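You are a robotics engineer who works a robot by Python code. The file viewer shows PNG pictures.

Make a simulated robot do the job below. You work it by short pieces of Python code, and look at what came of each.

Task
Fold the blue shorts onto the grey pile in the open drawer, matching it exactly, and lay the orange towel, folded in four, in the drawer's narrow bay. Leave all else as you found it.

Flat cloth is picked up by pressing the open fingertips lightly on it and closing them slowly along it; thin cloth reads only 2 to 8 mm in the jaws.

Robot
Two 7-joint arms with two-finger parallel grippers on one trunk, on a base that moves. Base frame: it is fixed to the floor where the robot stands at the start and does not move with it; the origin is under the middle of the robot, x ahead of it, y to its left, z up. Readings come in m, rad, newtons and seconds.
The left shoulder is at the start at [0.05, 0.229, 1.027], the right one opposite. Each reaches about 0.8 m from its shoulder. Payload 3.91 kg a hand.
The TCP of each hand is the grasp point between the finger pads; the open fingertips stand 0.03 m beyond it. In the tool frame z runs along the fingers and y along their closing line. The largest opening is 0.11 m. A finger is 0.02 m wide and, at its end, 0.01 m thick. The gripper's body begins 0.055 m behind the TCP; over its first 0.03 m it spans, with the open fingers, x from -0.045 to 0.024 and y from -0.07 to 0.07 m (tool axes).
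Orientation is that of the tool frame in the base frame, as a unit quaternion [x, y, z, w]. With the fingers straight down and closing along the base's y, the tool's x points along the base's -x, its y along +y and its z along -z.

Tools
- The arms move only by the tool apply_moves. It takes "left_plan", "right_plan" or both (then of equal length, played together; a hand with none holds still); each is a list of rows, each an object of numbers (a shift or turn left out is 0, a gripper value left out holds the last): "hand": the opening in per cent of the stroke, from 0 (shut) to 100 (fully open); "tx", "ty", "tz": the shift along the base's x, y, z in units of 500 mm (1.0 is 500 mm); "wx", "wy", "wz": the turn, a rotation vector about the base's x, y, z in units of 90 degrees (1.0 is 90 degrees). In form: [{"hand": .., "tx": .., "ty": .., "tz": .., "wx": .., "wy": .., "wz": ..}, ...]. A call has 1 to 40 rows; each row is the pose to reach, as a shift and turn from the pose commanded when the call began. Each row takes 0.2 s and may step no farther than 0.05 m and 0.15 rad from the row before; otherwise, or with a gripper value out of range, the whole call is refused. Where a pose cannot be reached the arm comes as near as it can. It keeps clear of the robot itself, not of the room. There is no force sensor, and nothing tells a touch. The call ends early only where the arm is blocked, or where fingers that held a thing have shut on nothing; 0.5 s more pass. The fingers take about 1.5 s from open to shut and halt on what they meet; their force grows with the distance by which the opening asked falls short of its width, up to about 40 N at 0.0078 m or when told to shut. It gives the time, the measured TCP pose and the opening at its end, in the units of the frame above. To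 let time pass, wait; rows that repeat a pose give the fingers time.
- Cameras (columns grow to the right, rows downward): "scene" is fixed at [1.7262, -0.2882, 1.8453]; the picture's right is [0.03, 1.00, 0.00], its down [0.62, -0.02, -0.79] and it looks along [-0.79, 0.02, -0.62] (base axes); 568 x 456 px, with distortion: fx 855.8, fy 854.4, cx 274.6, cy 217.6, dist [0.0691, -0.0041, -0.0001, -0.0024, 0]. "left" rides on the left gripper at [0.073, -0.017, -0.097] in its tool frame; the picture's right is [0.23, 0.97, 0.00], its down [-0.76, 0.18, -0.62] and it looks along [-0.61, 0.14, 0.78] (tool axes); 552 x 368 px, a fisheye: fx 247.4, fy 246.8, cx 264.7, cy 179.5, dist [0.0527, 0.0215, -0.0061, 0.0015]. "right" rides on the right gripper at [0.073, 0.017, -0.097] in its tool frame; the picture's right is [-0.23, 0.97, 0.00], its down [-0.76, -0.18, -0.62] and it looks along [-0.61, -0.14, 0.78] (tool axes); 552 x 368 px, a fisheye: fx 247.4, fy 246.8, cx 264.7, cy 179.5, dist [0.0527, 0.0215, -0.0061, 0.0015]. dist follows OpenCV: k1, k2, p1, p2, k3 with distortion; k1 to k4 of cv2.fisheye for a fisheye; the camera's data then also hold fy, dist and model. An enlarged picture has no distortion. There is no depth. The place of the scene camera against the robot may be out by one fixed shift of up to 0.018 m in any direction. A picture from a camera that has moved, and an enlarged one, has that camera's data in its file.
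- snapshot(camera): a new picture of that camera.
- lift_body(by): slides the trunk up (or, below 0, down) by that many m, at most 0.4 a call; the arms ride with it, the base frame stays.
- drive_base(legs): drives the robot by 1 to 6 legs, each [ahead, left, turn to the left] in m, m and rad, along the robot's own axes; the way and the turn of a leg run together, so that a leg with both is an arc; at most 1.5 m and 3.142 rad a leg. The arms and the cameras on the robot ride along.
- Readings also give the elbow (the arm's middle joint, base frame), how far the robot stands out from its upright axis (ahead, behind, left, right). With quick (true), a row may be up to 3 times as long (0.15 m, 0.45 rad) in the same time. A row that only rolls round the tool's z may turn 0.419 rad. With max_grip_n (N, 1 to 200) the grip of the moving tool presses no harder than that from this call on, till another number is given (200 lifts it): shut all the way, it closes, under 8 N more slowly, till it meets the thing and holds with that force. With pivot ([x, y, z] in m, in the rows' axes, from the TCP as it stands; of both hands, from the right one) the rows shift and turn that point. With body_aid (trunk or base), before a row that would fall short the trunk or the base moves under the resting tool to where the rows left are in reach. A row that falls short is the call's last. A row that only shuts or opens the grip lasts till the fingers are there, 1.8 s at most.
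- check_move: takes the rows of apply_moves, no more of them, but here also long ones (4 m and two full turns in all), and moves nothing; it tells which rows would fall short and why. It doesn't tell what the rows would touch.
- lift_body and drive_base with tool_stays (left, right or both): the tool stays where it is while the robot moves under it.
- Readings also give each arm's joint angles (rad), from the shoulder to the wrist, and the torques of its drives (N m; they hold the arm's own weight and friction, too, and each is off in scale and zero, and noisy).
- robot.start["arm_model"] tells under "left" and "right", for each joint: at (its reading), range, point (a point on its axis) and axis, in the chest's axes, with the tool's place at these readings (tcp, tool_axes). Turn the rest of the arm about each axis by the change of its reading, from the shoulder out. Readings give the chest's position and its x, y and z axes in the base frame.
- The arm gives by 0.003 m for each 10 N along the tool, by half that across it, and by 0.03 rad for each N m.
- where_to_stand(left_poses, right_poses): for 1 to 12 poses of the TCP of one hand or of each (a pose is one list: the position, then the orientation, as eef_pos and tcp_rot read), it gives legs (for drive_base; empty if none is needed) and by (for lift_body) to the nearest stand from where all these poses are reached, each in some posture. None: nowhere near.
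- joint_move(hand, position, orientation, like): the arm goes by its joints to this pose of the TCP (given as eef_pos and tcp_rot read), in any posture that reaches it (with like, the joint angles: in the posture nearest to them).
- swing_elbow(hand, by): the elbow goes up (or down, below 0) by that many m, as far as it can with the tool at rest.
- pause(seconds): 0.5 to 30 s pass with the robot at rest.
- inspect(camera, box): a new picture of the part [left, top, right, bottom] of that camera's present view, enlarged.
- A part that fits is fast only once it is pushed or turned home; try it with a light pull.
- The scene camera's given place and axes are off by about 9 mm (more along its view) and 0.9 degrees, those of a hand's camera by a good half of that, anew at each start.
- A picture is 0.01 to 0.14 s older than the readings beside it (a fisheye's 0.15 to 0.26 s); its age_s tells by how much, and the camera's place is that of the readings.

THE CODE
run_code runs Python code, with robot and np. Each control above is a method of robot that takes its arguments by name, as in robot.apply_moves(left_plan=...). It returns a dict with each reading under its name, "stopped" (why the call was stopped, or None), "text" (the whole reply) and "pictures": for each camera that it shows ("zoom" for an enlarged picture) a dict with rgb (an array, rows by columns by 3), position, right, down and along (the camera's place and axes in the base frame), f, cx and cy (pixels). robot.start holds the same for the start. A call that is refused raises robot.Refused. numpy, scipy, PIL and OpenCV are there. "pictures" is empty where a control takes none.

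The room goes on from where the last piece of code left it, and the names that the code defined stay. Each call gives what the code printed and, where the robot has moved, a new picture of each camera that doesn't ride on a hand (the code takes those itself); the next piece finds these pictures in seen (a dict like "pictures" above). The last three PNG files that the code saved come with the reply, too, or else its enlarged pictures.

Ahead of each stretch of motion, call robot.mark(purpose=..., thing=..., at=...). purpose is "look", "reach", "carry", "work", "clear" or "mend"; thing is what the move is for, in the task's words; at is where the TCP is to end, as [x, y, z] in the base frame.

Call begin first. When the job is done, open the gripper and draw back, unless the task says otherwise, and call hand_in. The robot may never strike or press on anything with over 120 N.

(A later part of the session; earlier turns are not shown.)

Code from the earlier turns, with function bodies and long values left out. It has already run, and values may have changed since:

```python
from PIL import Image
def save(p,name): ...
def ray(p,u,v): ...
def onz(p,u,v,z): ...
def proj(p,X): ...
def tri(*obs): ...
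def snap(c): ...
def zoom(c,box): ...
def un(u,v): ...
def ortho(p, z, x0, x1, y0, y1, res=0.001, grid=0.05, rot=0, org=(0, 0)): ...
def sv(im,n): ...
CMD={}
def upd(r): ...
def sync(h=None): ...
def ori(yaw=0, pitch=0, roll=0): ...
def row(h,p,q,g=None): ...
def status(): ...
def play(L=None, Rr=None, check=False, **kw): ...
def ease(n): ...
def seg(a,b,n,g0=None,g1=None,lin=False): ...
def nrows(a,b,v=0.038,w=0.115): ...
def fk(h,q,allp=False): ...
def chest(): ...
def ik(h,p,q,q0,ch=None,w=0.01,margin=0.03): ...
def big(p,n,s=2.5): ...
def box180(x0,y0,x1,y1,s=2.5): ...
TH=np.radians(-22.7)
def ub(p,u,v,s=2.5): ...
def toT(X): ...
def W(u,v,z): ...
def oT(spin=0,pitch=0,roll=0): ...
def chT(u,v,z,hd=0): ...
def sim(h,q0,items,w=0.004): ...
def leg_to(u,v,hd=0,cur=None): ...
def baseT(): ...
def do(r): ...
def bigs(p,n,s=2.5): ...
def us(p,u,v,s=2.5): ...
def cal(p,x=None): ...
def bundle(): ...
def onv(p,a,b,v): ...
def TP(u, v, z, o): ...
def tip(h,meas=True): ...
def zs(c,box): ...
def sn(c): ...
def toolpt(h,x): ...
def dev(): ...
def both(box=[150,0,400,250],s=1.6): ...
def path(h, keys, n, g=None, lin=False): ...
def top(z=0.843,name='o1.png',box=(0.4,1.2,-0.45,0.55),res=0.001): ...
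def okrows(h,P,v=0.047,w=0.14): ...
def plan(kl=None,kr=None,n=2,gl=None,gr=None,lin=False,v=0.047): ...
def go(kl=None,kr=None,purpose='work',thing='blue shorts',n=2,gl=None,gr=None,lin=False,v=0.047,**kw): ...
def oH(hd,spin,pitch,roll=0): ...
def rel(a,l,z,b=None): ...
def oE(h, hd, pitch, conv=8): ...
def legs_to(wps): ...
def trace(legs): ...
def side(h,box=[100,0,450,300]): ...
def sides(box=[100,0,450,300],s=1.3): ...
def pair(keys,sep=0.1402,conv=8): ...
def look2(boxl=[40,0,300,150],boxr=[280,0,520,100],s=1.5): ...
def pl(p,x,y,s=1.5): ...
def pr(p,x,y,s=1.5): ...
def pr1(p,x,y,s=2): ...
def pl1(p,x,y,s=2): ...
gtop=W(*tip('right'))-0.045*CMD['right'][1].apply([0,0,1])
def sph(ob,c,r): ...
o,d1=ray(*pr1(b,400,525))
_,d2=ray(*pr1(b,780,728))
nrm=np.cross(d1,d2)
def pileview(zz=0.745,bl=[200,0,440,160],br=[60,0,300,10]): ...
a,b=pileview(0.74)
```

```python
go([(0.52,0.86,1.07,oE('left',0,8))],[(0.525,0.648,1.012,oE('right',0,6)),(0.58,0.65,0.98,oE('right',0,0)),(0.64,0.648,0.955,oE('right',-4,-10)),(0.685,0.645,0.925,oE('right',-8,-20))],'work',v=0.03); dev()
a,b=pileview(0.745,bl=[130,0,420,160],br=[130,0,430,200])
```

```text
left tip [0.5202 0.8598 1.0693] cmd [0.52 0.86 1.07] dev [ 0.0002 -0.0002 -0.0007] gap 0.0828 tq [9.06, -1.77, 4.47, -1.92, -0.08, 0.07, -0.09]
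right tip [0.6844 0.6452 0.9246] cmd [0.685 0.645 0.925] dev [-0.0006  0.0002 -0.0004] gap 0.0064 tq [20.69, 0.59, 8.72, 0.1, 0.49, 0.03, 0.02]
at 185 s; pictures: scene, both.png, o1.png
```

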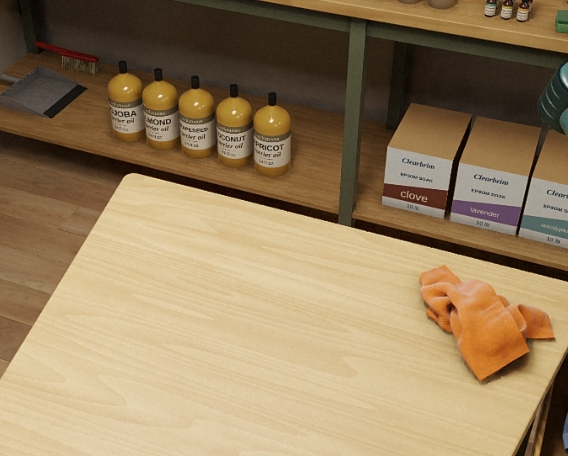

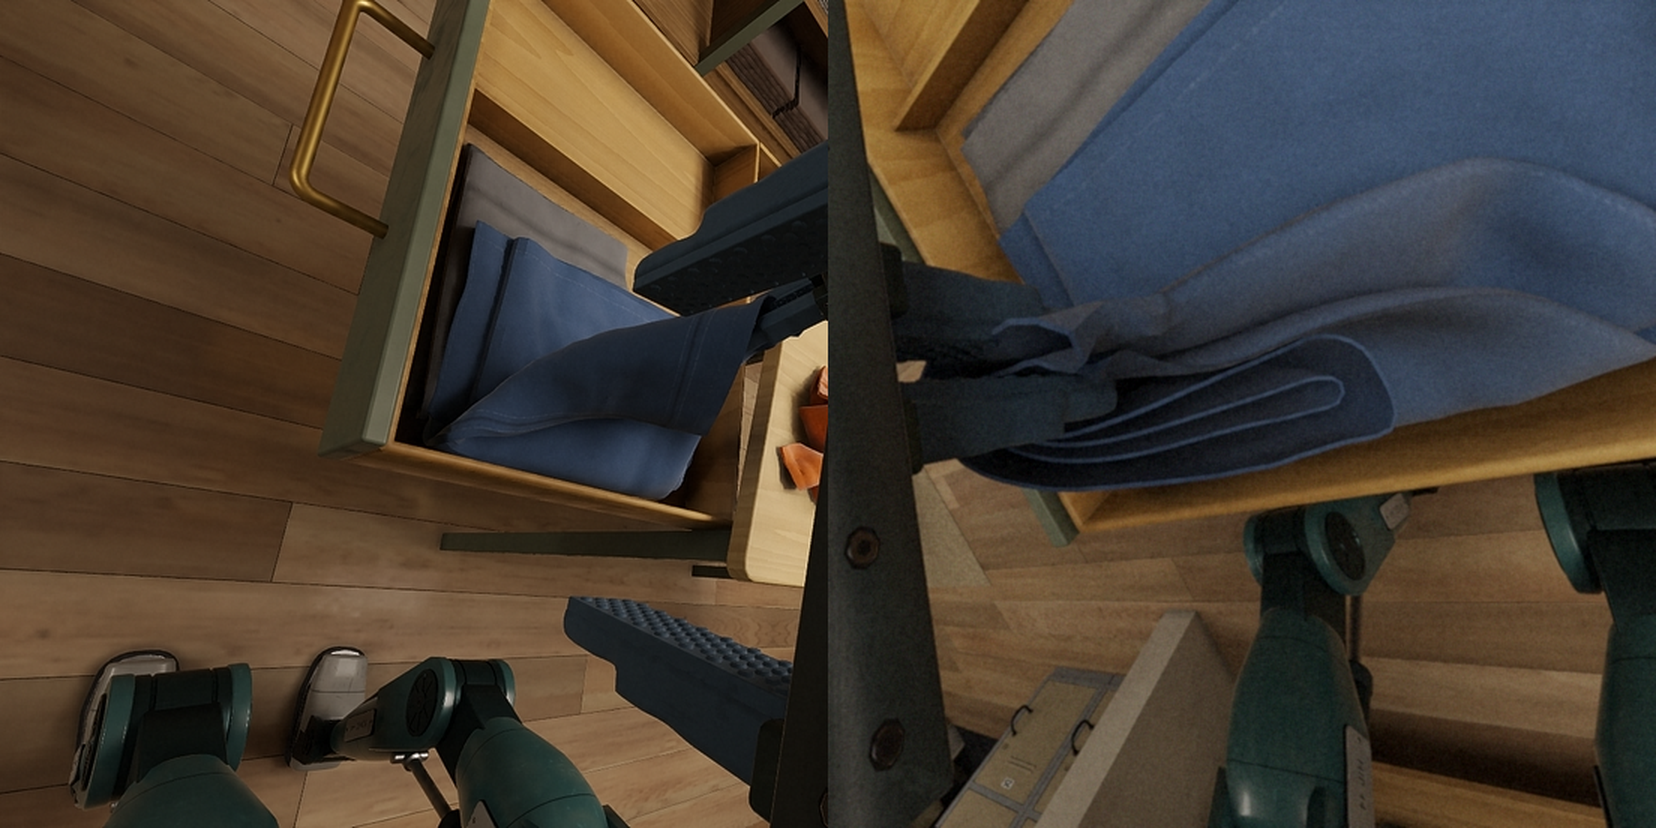

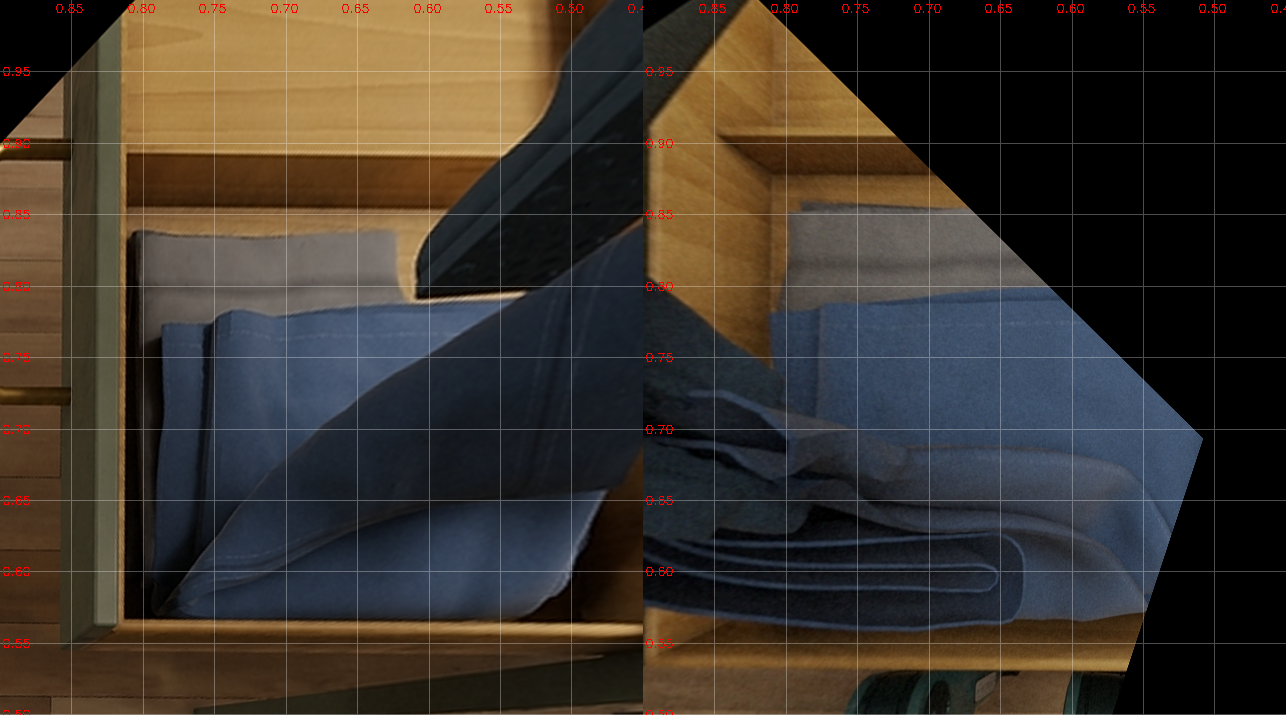

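```python
robot.mark(purpose='work',thing='blue shorts',at=list(W(0.80,0.64,0.80)))
go(None,[(0.70,0.645,0.925,oE('right',-5,-20))],'work',n=1)
do(robot.lift_body(by=-0.085))
do(robot.drive_base(legs=[[0.095,0,0]])); print(baseT()); dev()
a,b=pileview(0.75,bl=[130,0,420,160],br=[130,0,430,200])
```

```text
(array([0.3192, 0.7334]), np.float64(-0.28))
left tip [0.6139 0.8595 0.9849] cmd [0.6139 0.8595 0.9849] dev [0. 0. 0.] gap 0.0828 tq [8.65, -0.96, 4.38, -2.09, -0.11, 0.13, -0.03]
right tip [0.7933 0.6446 0.84  ] cmd [0.7933 0.6446 0.84  ] dev [0. 0. 0.] gap 0.0064 tq [20.87, 0.4, 8.77, -0.43, 0.63, -0.24, -0.02]
at 189 s; pictures: scene, both.png, o1.png
```

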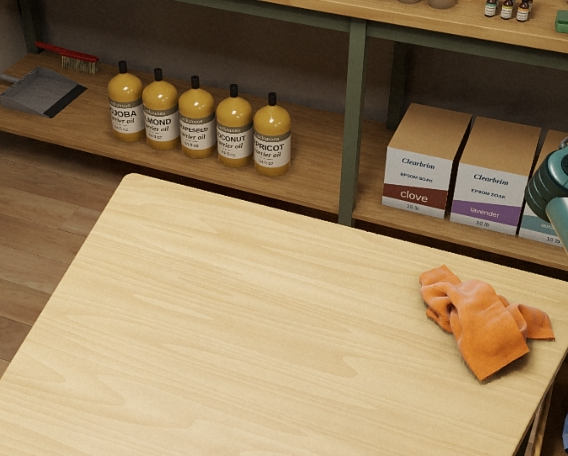

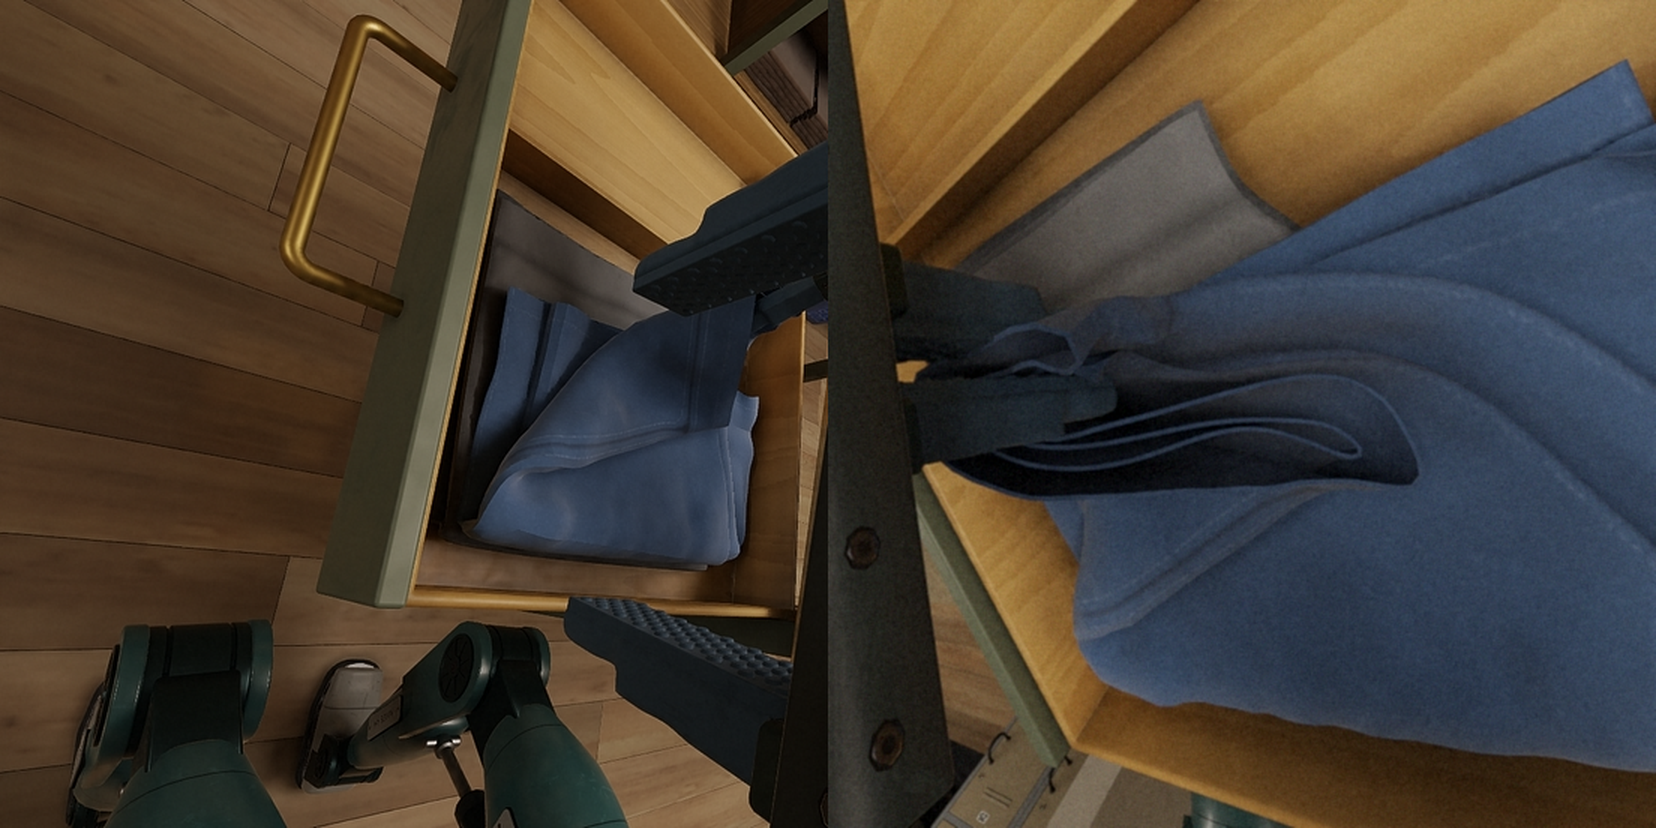

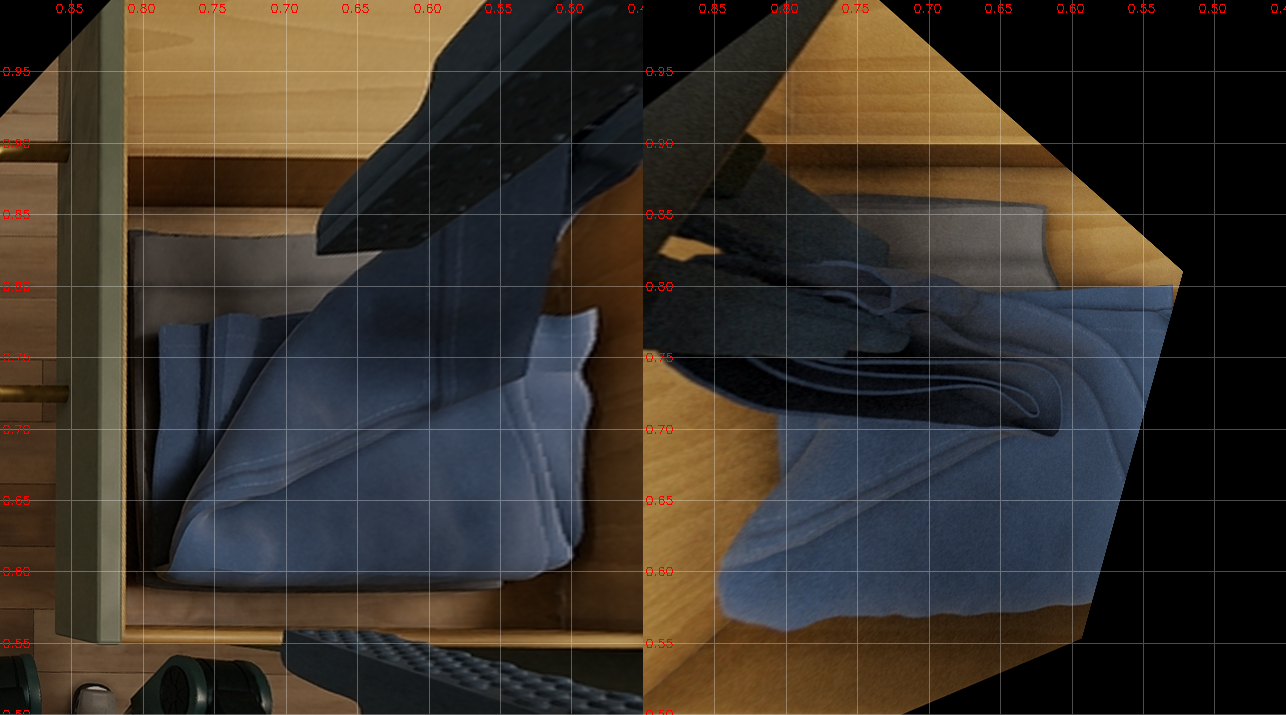

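```python
for nm,l,r in [('corner',(729,428),(1417,483)),('band seam',(690,428),(1345,482))]:
    X,e=tri(pl(a,*l),pr(b,*r)); print(nm,toT(X),e)
print([list(toT(onz(*pl(a,*xy),0.77))[:2]) for xy in [(520,478),(570,465),(620,445),(690,428)]])
go([(0.64,0.74,0.90,oT(-45,15))],[(0.808,0.642,0.805,oE('right',-3,-28))],'work',gl=[75,30]); dev(); status()
a=zs('left',[130,0,420,230]); big(a,'l.png',2); b=zs('right',[200,0,500,200]); Image.fromarray(np.rot90(b['rgb'],-1)).resize((1104,1104),Image.LANCZOS).save('r.png')
```

```text
corner [0.7168 0.5951 0.7988] [0.0058, 0.0058]
band seam [0.7105 0.6213 0.7781] [0.0036, 0.0036]
[[np.float64(0.6346), np.float64(0.7673)], [np.float64(0.6513), np.float64(0.7303)], [np.float64(0.6765), np.float64(0.6873)], [np.float64(0.7111), np.float64(0.61)]]
left tip [0.6401 0.7398 0.9003] cmd [0.64 0.74 0.9 ] dev [ 0.0001 -0.0002  0.0003] gap 0.0328 tq [11.02, -0.26, 5.32, -0.31, -0.27, -0.07, -0.05]
right tip [0.8086 0.642  0.8048] cmd [0.808 0.642 0.805] dev [ 0.0006  0.     -0.0002] gap 0.0064 tq [21.71, -0.07, 6.78, -0.13, 0.5, -0.34, 0.02]
left [0.8689 0.4384 0.9293] cmd [0.8688 0.4387 0.929 ] rot err 0.003 gap 0.0328 q [1.585, 0.271, -1.749, 2.204, 1.236, -1.52, 1.185] elbow [1.0159, 0.684, 1.1589]
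right [1.0043 0.2705 0.8311] cmd [1.0039 0.2706 0.8312] rot err 0.007 gap 0.0064 q [1.395, 0.209, -1.848, 0.836, 2.065, -1.522, -0.93] elbow [0.7922, 0.1619, 1.099]
base [0.5779, 0.5532, -0.401] chest [0.5754, 0.5525, 1.1579] out [0.65, 0.3, 0.36, 0.35] t 191.5
at 192 s; pictures: scene, l.png, r.png
```

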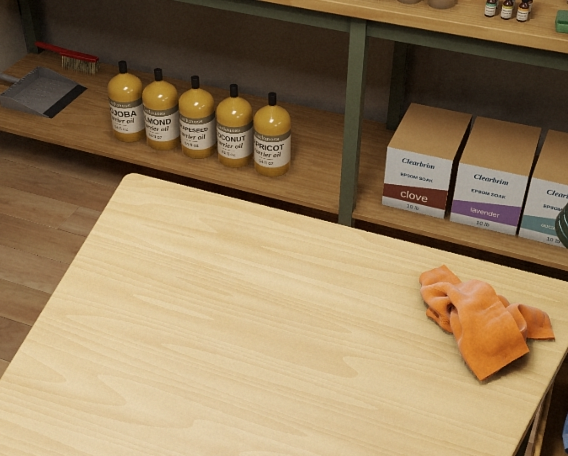

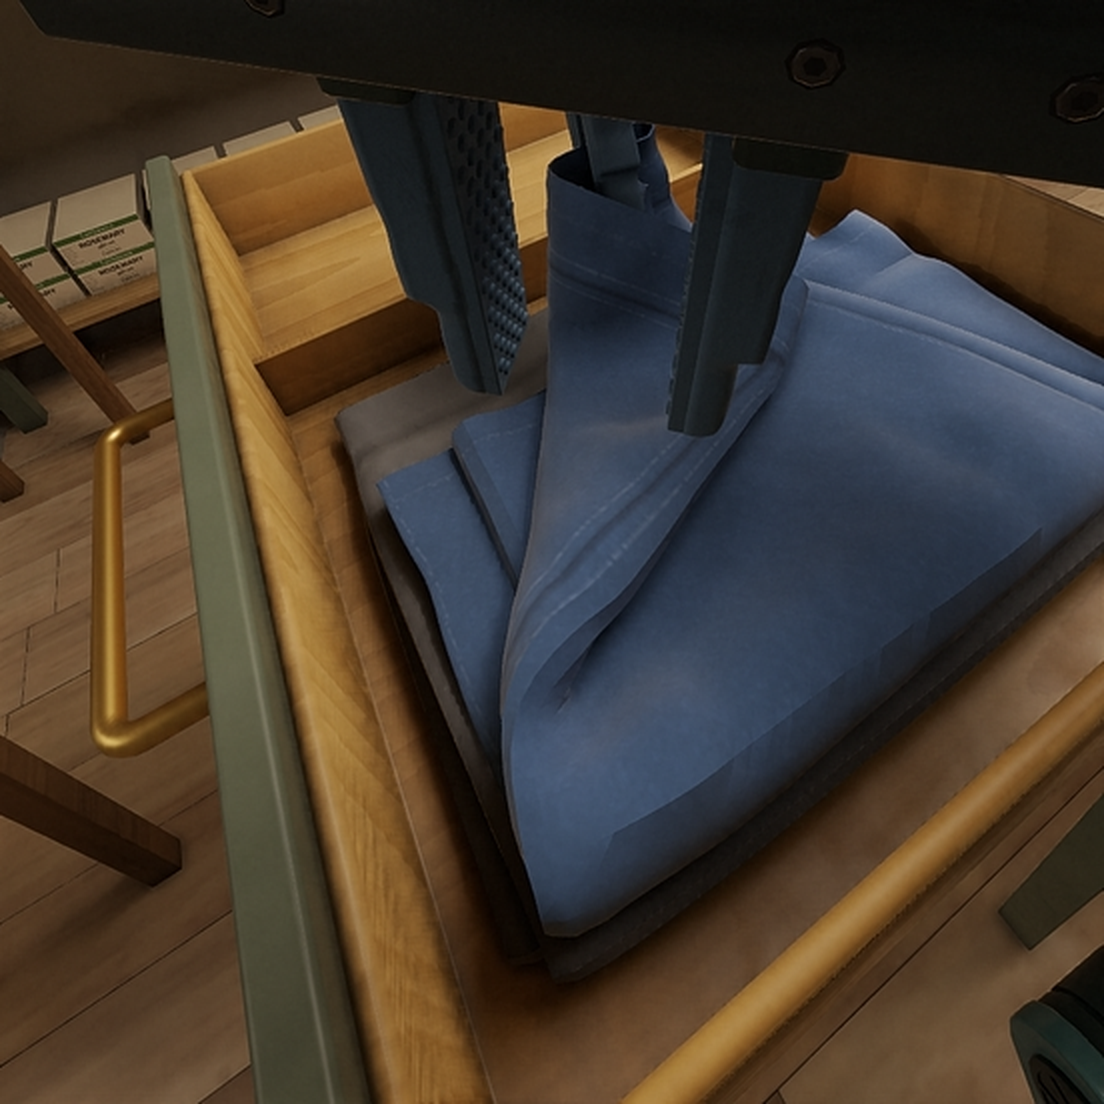

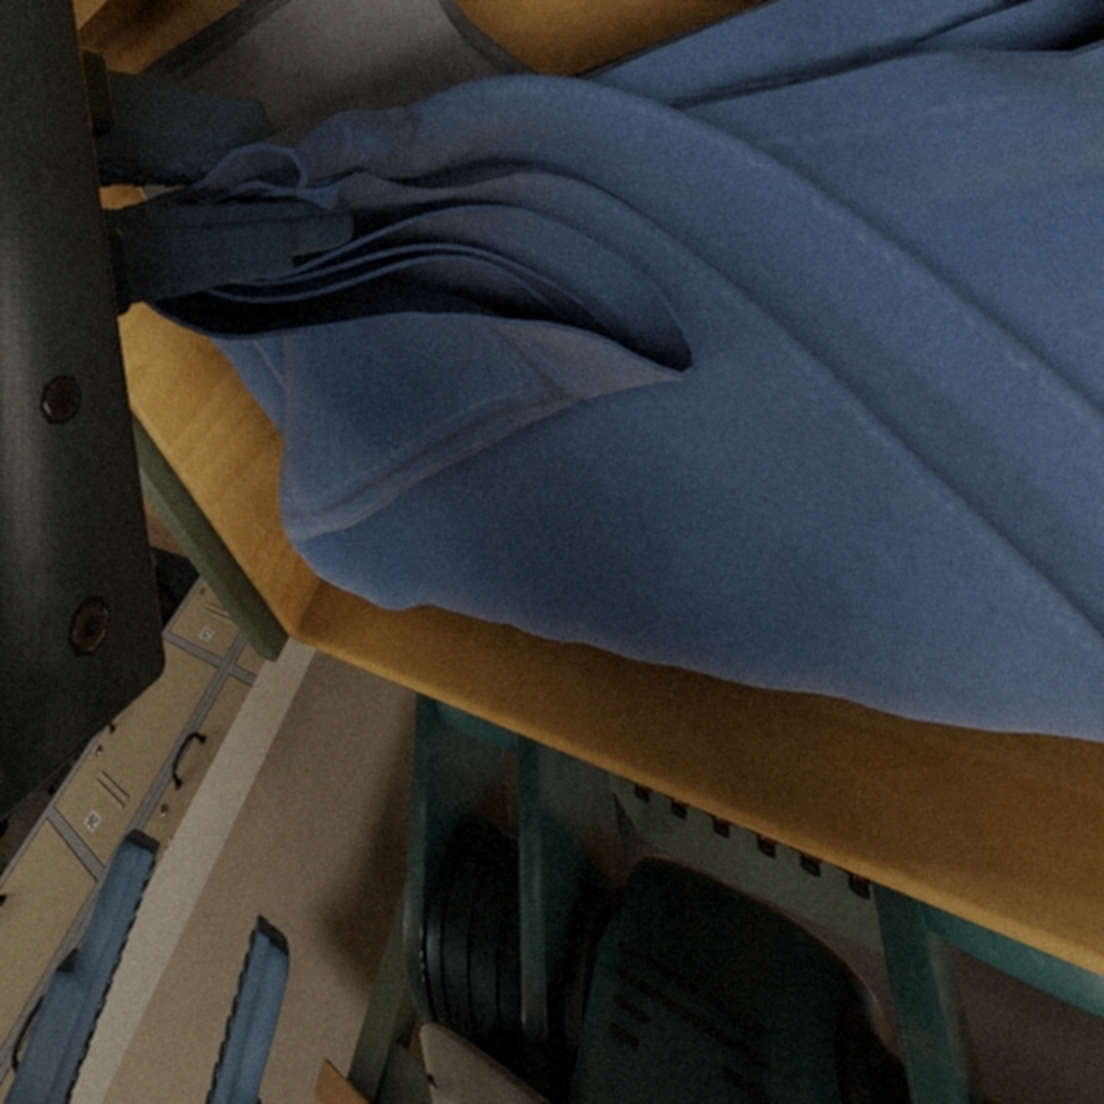

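```python
oS=oT(-80,15)
go([(0.635,0.67,0.82,oT(-65,15)),(0.652,0.635,0.762,oS)],None,'work',gl=[30,0,0],n=6); dev()
b=zs('right',[200,0,500,200]); Image.fromarray(np.rot90(b['rgb'],-1)).resize((900,900),Image.LANCZOS).save('r.png')
a=zs('left',[130,0,420,230]); Image.fromarray(np.rot90(a['rgb'],1)).resize((900,900),Image.LANCZOS).save('l.png')
```

```text
left tip [0.652  0.6348 0.762 ] cmd [0.652 0.635 0.762] dev [ 0.     -0.0002  0.    ] gap 0.0 tq [11.5, -1.63, 5.5, 0.17, -0.19, -0.1, 0.02]
right tip [0.808  0.6419 0.8049] cmd [0.808 0.642 0.805] dev [ 0.     -0.0001 -0.0001] gap 0.0064 tq [21.36, -0.18, 6.64, -0.73, 0.6, -0.56, -0.02]
at 195 s; pictures: scene, r.png, l.png
```

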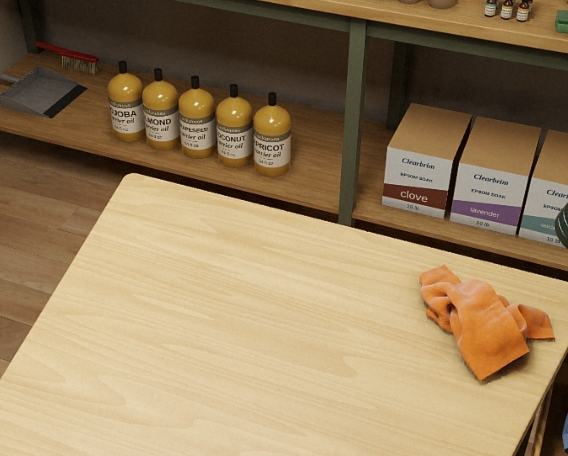

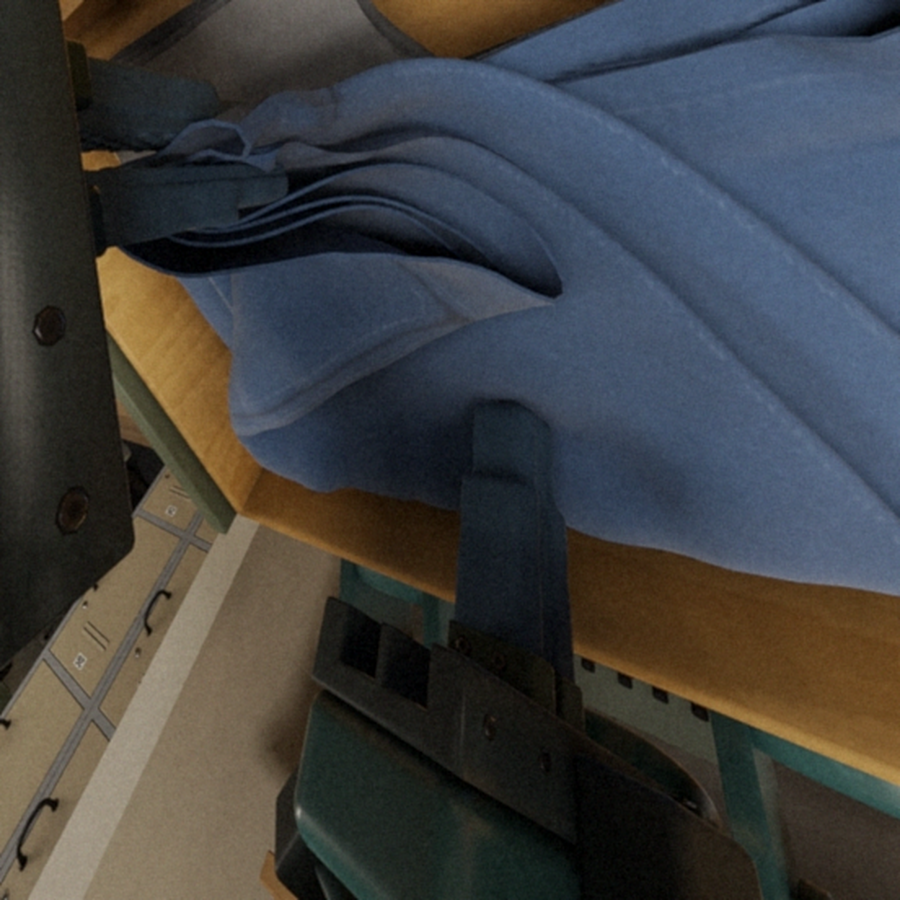

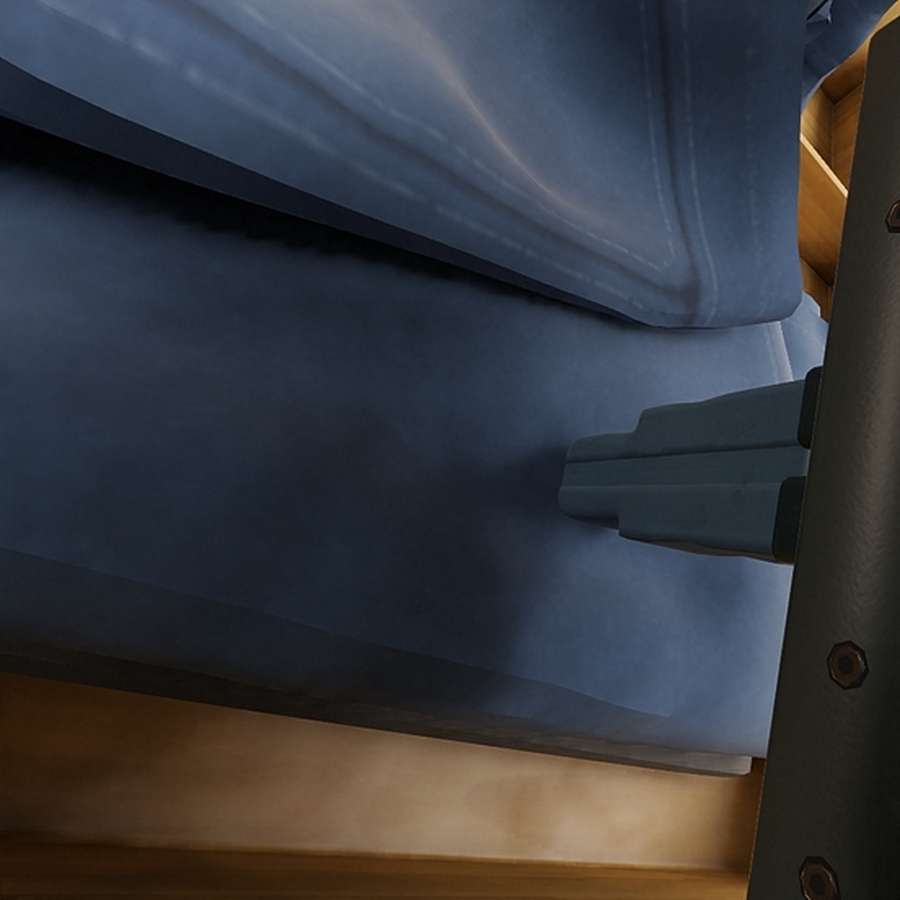

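```python
go([(0.672,0.648,0.766,oS),(0.70,0.675,0.765,oS),(0.735,0.715,0.765,oT(-85,17))],None,'work',n=8,lin=True); dev()
b=zs('right',[200,0,500,200]); Image.fromarray(np.rot90(b['rgb'],-1)).resize((900,900),Image.LANCZOS).save('r.png')
a=zs('left',[130,0,420,230]); Image.fromarray(np.rot90(a['rgb'],1)).resize((900,900),Image.LANCZOS).save('l.png')
```

```text
left tip [0.7345 0.7151 0.7653] cmd [0.735 0.715 0.765] dev [-0.0005  0.0001  0.0003] gap 0.0 tq [13.44, -0.76, 5.66, -0.97, -0.35, -0.23, 0.02]
right tip [0.8079 0.6418 0.8049] cmd [0.808 0.642 0.805] dev [-0.0001 -0.0002 -0.0001] gap 0.0064 tq [20.93, -0.46, 6.1, -0.38, 0.56, -0.5, -0.01]
at 199 s; pictures: scene, r.png, l.png
```

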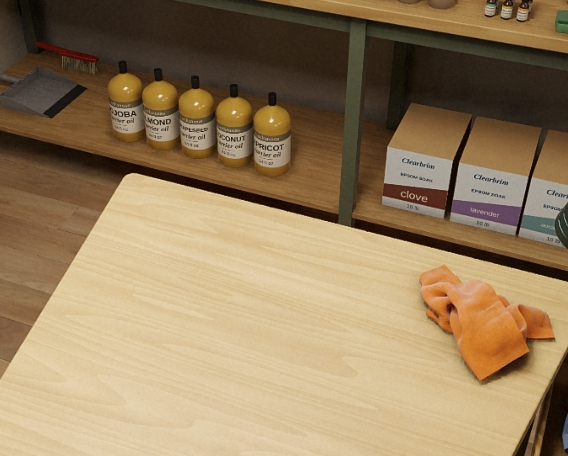

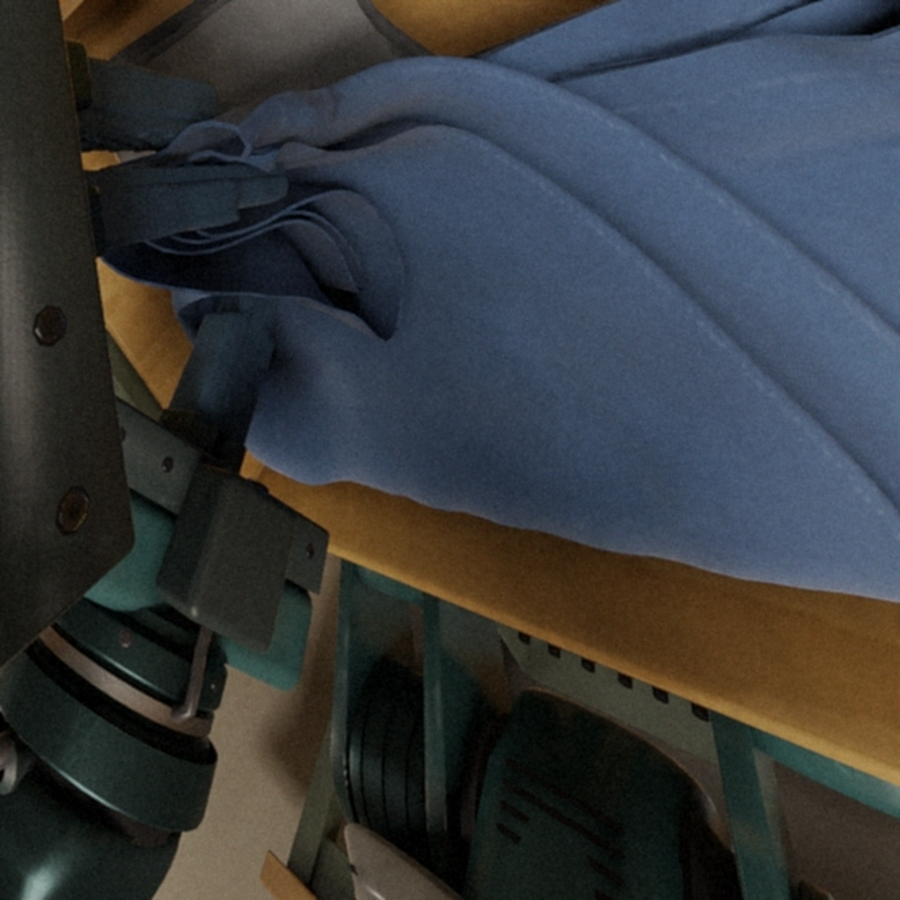

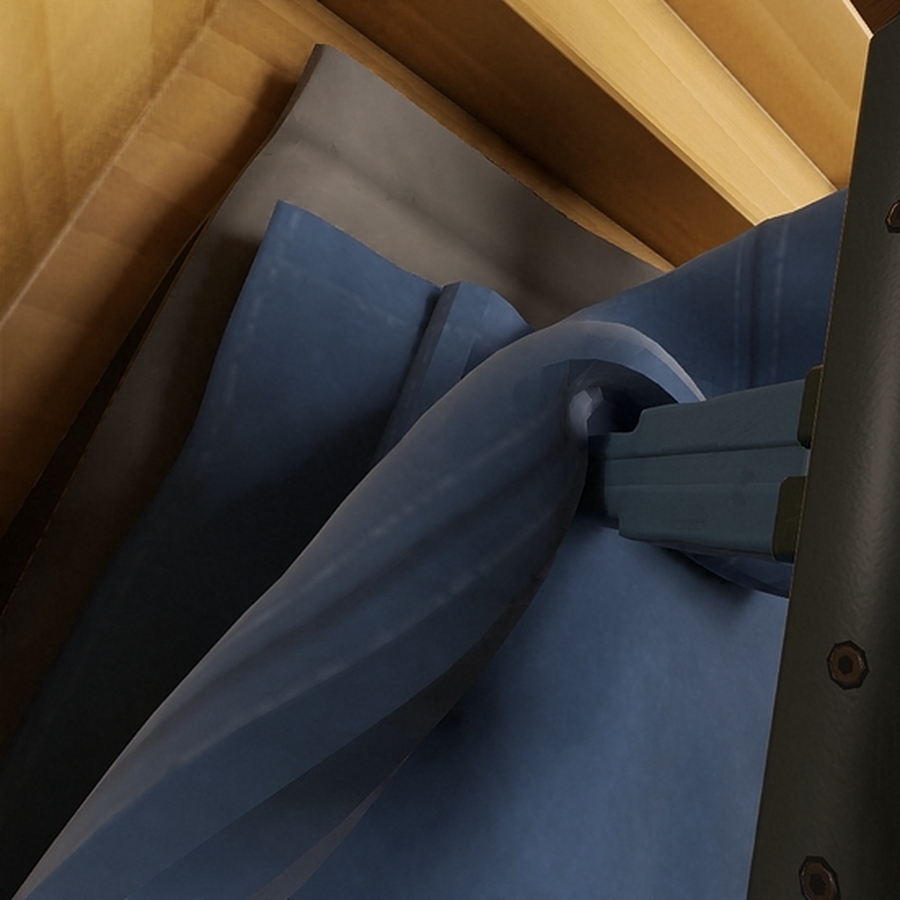

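```python
status()
```

```text
left [0.9455 0.3796 0.794 ] cmd [0.9459 0.3794 0.7937] rot err 0.005 gap 0.0 q [1.471, 0.12, -2.066, 1.71, 1.059, -1.136, 0.33] elbow [1.002, 0.642, 1.1191]
right [1.0037 0.2704 0.8311] cmd [1.0039 0.2706 0.8312] rot err 0.007 gap 0.0064 q [1.389, 0.208, -1.847, 0.824, 2.068, -1.531, -0.939] elbow [0.792, 0.1629, 1.0979]
base [0.5779, 0.5532, -0.401] chest [0.5754, 0.5526, 1.1587] out [0.65, 0.3, 0.31, 0.34] t 196.9
at 199 s; pictures: none, as the robot has not moved
```

```python
pl=sn('left'); pr=sn('right')
a=Image.fromarray(np.rot90(pl['rgb'],1)).resize((736,1104),Image.LANCZOS); b=Image.fromarray(np.rot90(pr['rgb'],-1)).resize((736,1104),Image.LANCZOS)
im=Image.new('RGB',(1472,1104)); im.paste(a,(0,0)); im.paste(b,(736,0)); im.save('both.png')
sv(np.concatenate([ortho(pl,0.755,0.5,1.0,0.45,0.9,rot=TH,res=0.0007),ortho(pr,0.755,0.5,1.0,0.45,0.9,rot=TH,res=0.0007)],1),'o1.png')
print(tip('left'),tip('right'))
print(toT(pl['position']),toT(pr['position']))
```

```text
[0.7345 0.7151 0.7653] [0.8079 0.6418 0.8049]
[0.6757 0.7831 0.8757] [0.8446 0.5512 0.9162]
at 202 s; pictures: both.png, o1.png
```

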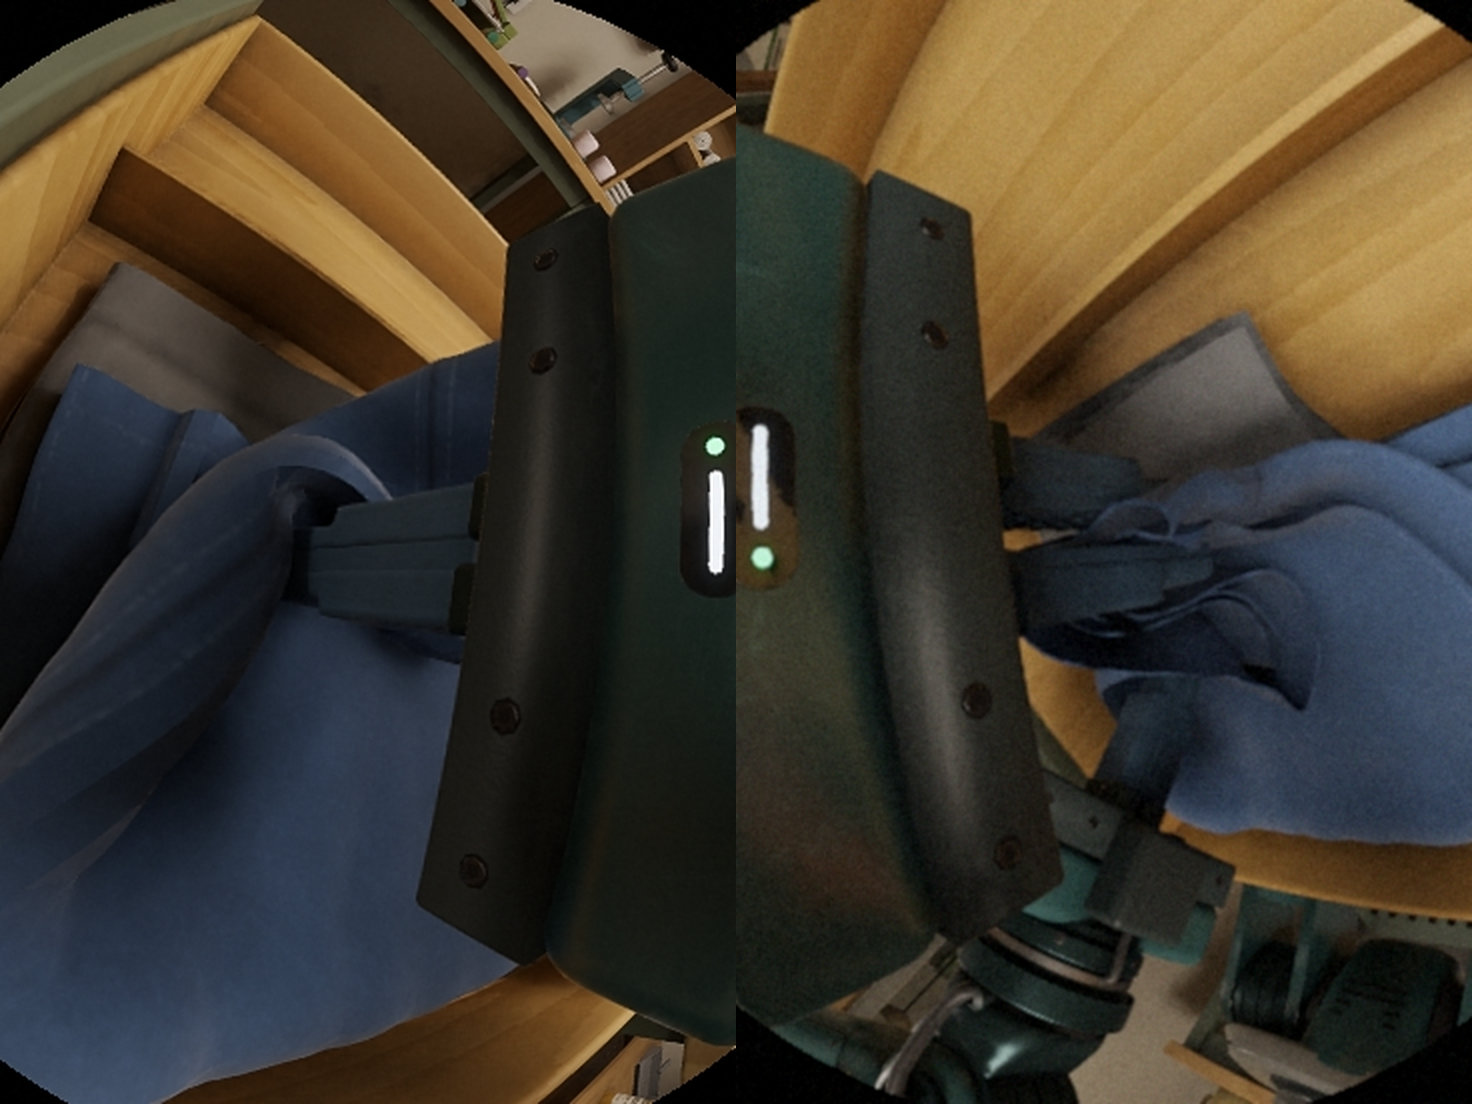

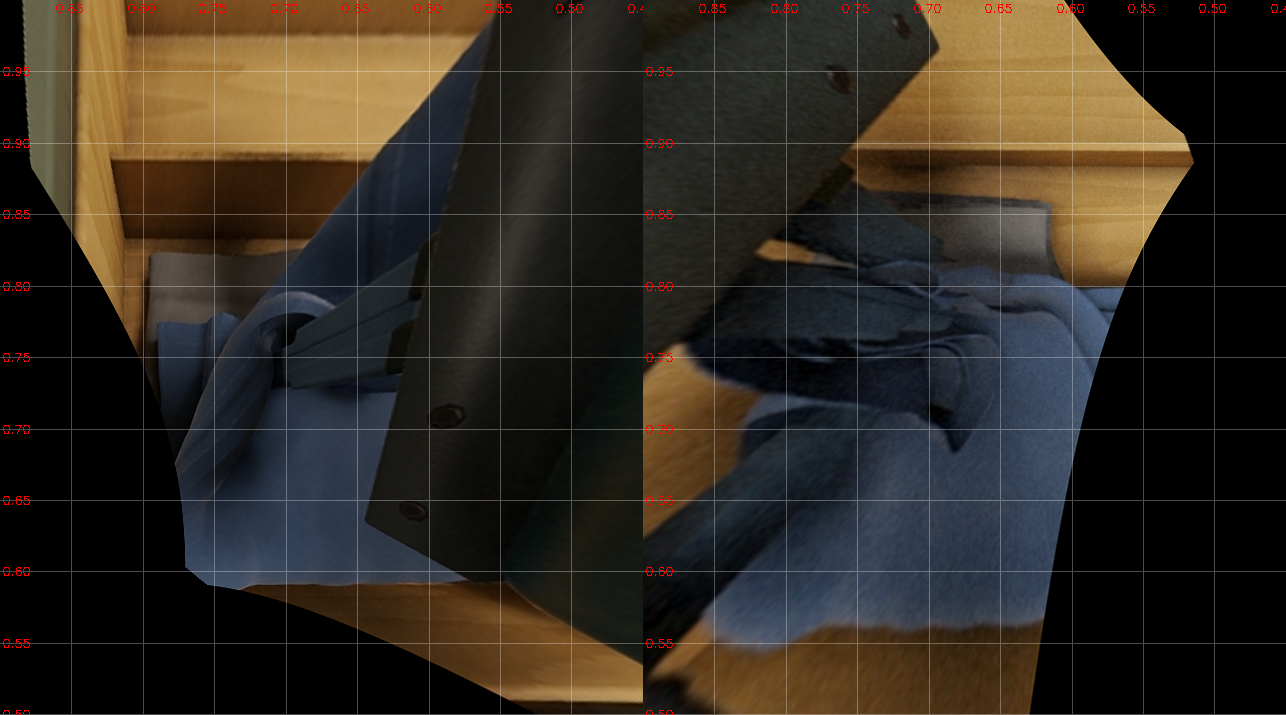

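```python
o=oT(-85,17)
r=go(kl=[(0.772,0.752,0.765,o),(0.812,0.782,0.764,oT(-85,19))],purpose='mend',n=6)
pl=sn('left'); pr=sn('right')
def rawboth():
    global pl,pr
    pl=sn('left'); pr=sn('right')
    a=Image.fromarray(np.rot90(pl['rgb'],1)).resize((736,1104),Image.LANCZOS); b=Image.fromarray(np.rot90(pr['rgb'],-1)).resize((736,1104),Image.LANCZOS)
    im=Image.new('RGB',(1472,1104)); im.paste(a,(0,0)); im.paste(b,(736,0)); im.save('both.png')
rawboth()
sv(np.concatenate([ortho(pl,0.755,0.5,1.0,0.45,0.9,rot=TH,res=0.0007),ortho(pr,0.755,0.5,1.0,0.45,0.9,rot=TH,res=0.0007)],1),'o1.png')
print(tip('left'),tip('right')); status()
```

```text
[0.812  0.7822 0.764 ] [0.808  0.6418 0.8049]
left [1.042  0.4121 0.7924] cmd [1.0419 0.4118 0.7924] rot err 0.003 gap 0.0 q [1.506, 0.283, -2.1, 1.606, 1.091, -0.995, 0.094] elbow [1.0161, 0.691, 1.1289]
right [1.0038 0.2703 0.8311] cmd [1.0039 0.2706 0.8312] rot err 0.007 gap 0.0064 q [1.391, 0.208, -1.847, 0.824, 2.068, -1.531, -0.939] elbow [0.792, 0.1629, 1.0979]
base [0.5779, 0.5532, -0.401] chest [0.5755, 0.5525, 1.1581] out [0.65, 0.3, 0.37, 0.34] t 206.6
at 207 s; pictures: scene, both.png, o1.png
```

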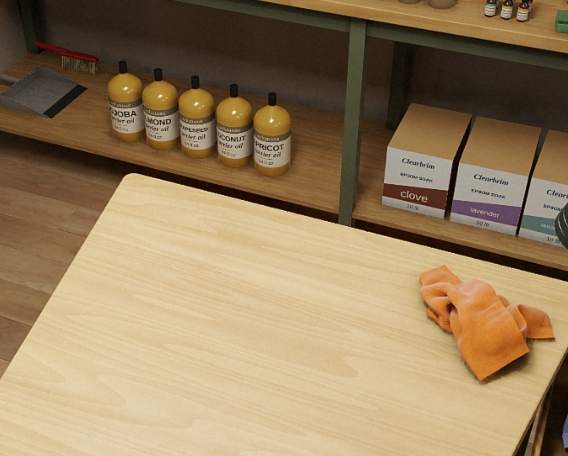

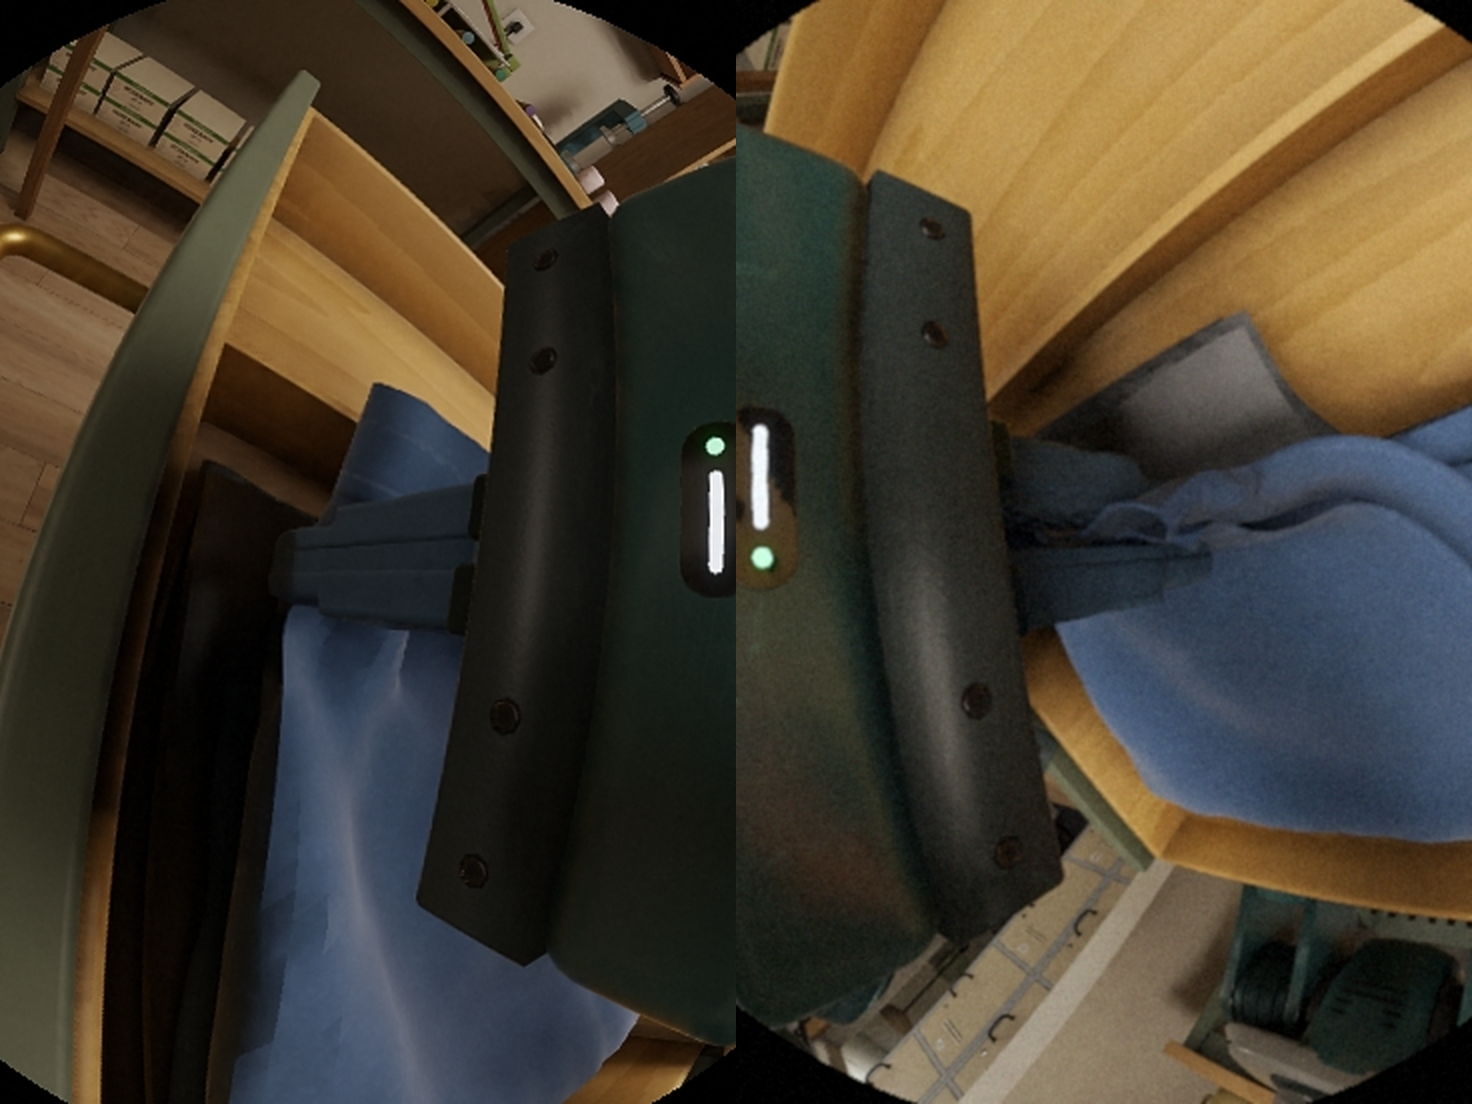

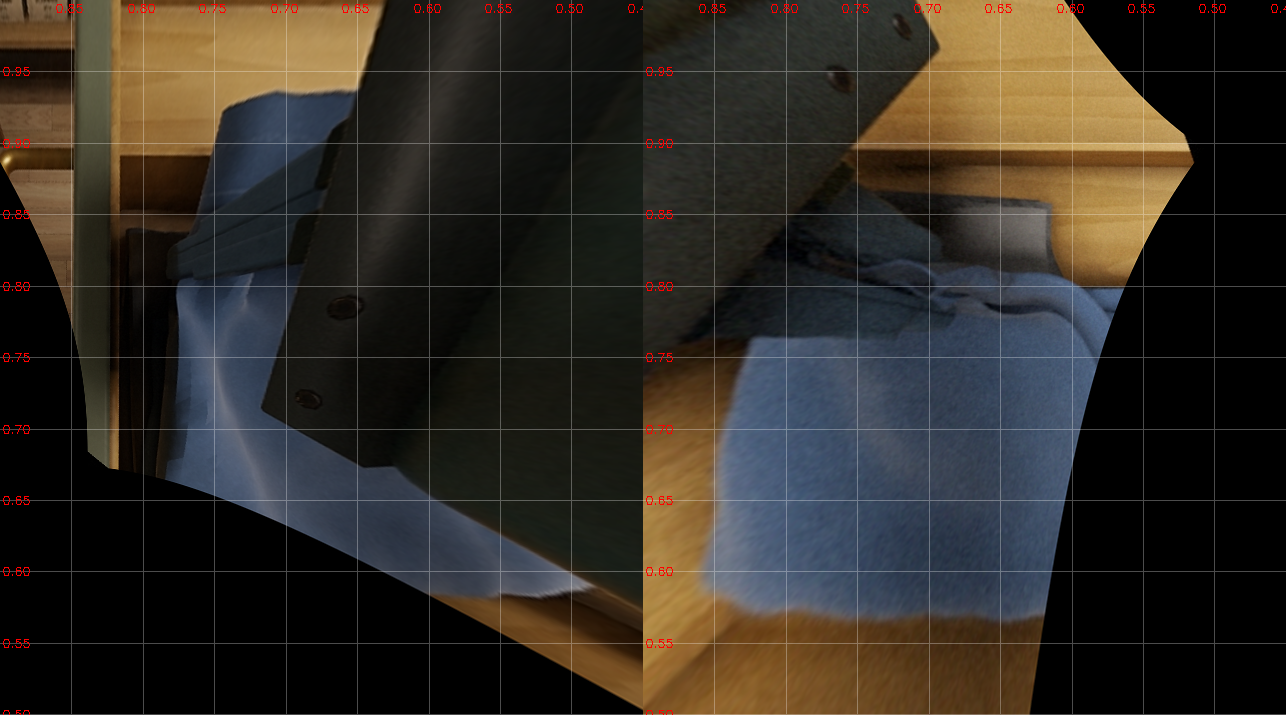

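```python
o=oE('right',-3,-28)
r=go(kr=[(0.812,0.655,0.773,o)],purpose='carry',n=4)
rawboth()
sv(np.concatenate([ortho(pl,0.755,0.5,1.0,0.45,0.9,rot=TH,res=0.0007),ortho(pr,0.755,0.5,1.0,0.45,0.9,rot=TH,res=0.0007)],1),'o1.png')
print(tip('left'),tip('right')); status()
```

```text
[0.8119 0.782  0.764 ] [0.812  0.6546 0.773 ]
left [1.0418 0.4119 0.7924] cmd [1.0419 0.4118 0.7924] rot err 0.003 gap 0.0 q [1.506, 0.283, -2.1, 1.606, 1.091, -0.995, 0.094] elbow [1.0149, 0.6911, 1.129]
right [1.0125 0.2806 0.7992] cmd [1.0126 0.2811 0.7992] rot err 0.006 gap 0.0064 q [1.314, 0.106, -1.838, 0.646, 2.046, -1.529, -1.009] elbow [0.8021, 0.1928, 1.0751]
base [0.5779, 0.5532, -0.401] chest [0.5754, 0.5525, 1.1581] out [0.65, 0.3, 0.37, 0.31] t 208.0
at 209 s; pictures: scene, both.png, o1.png
```

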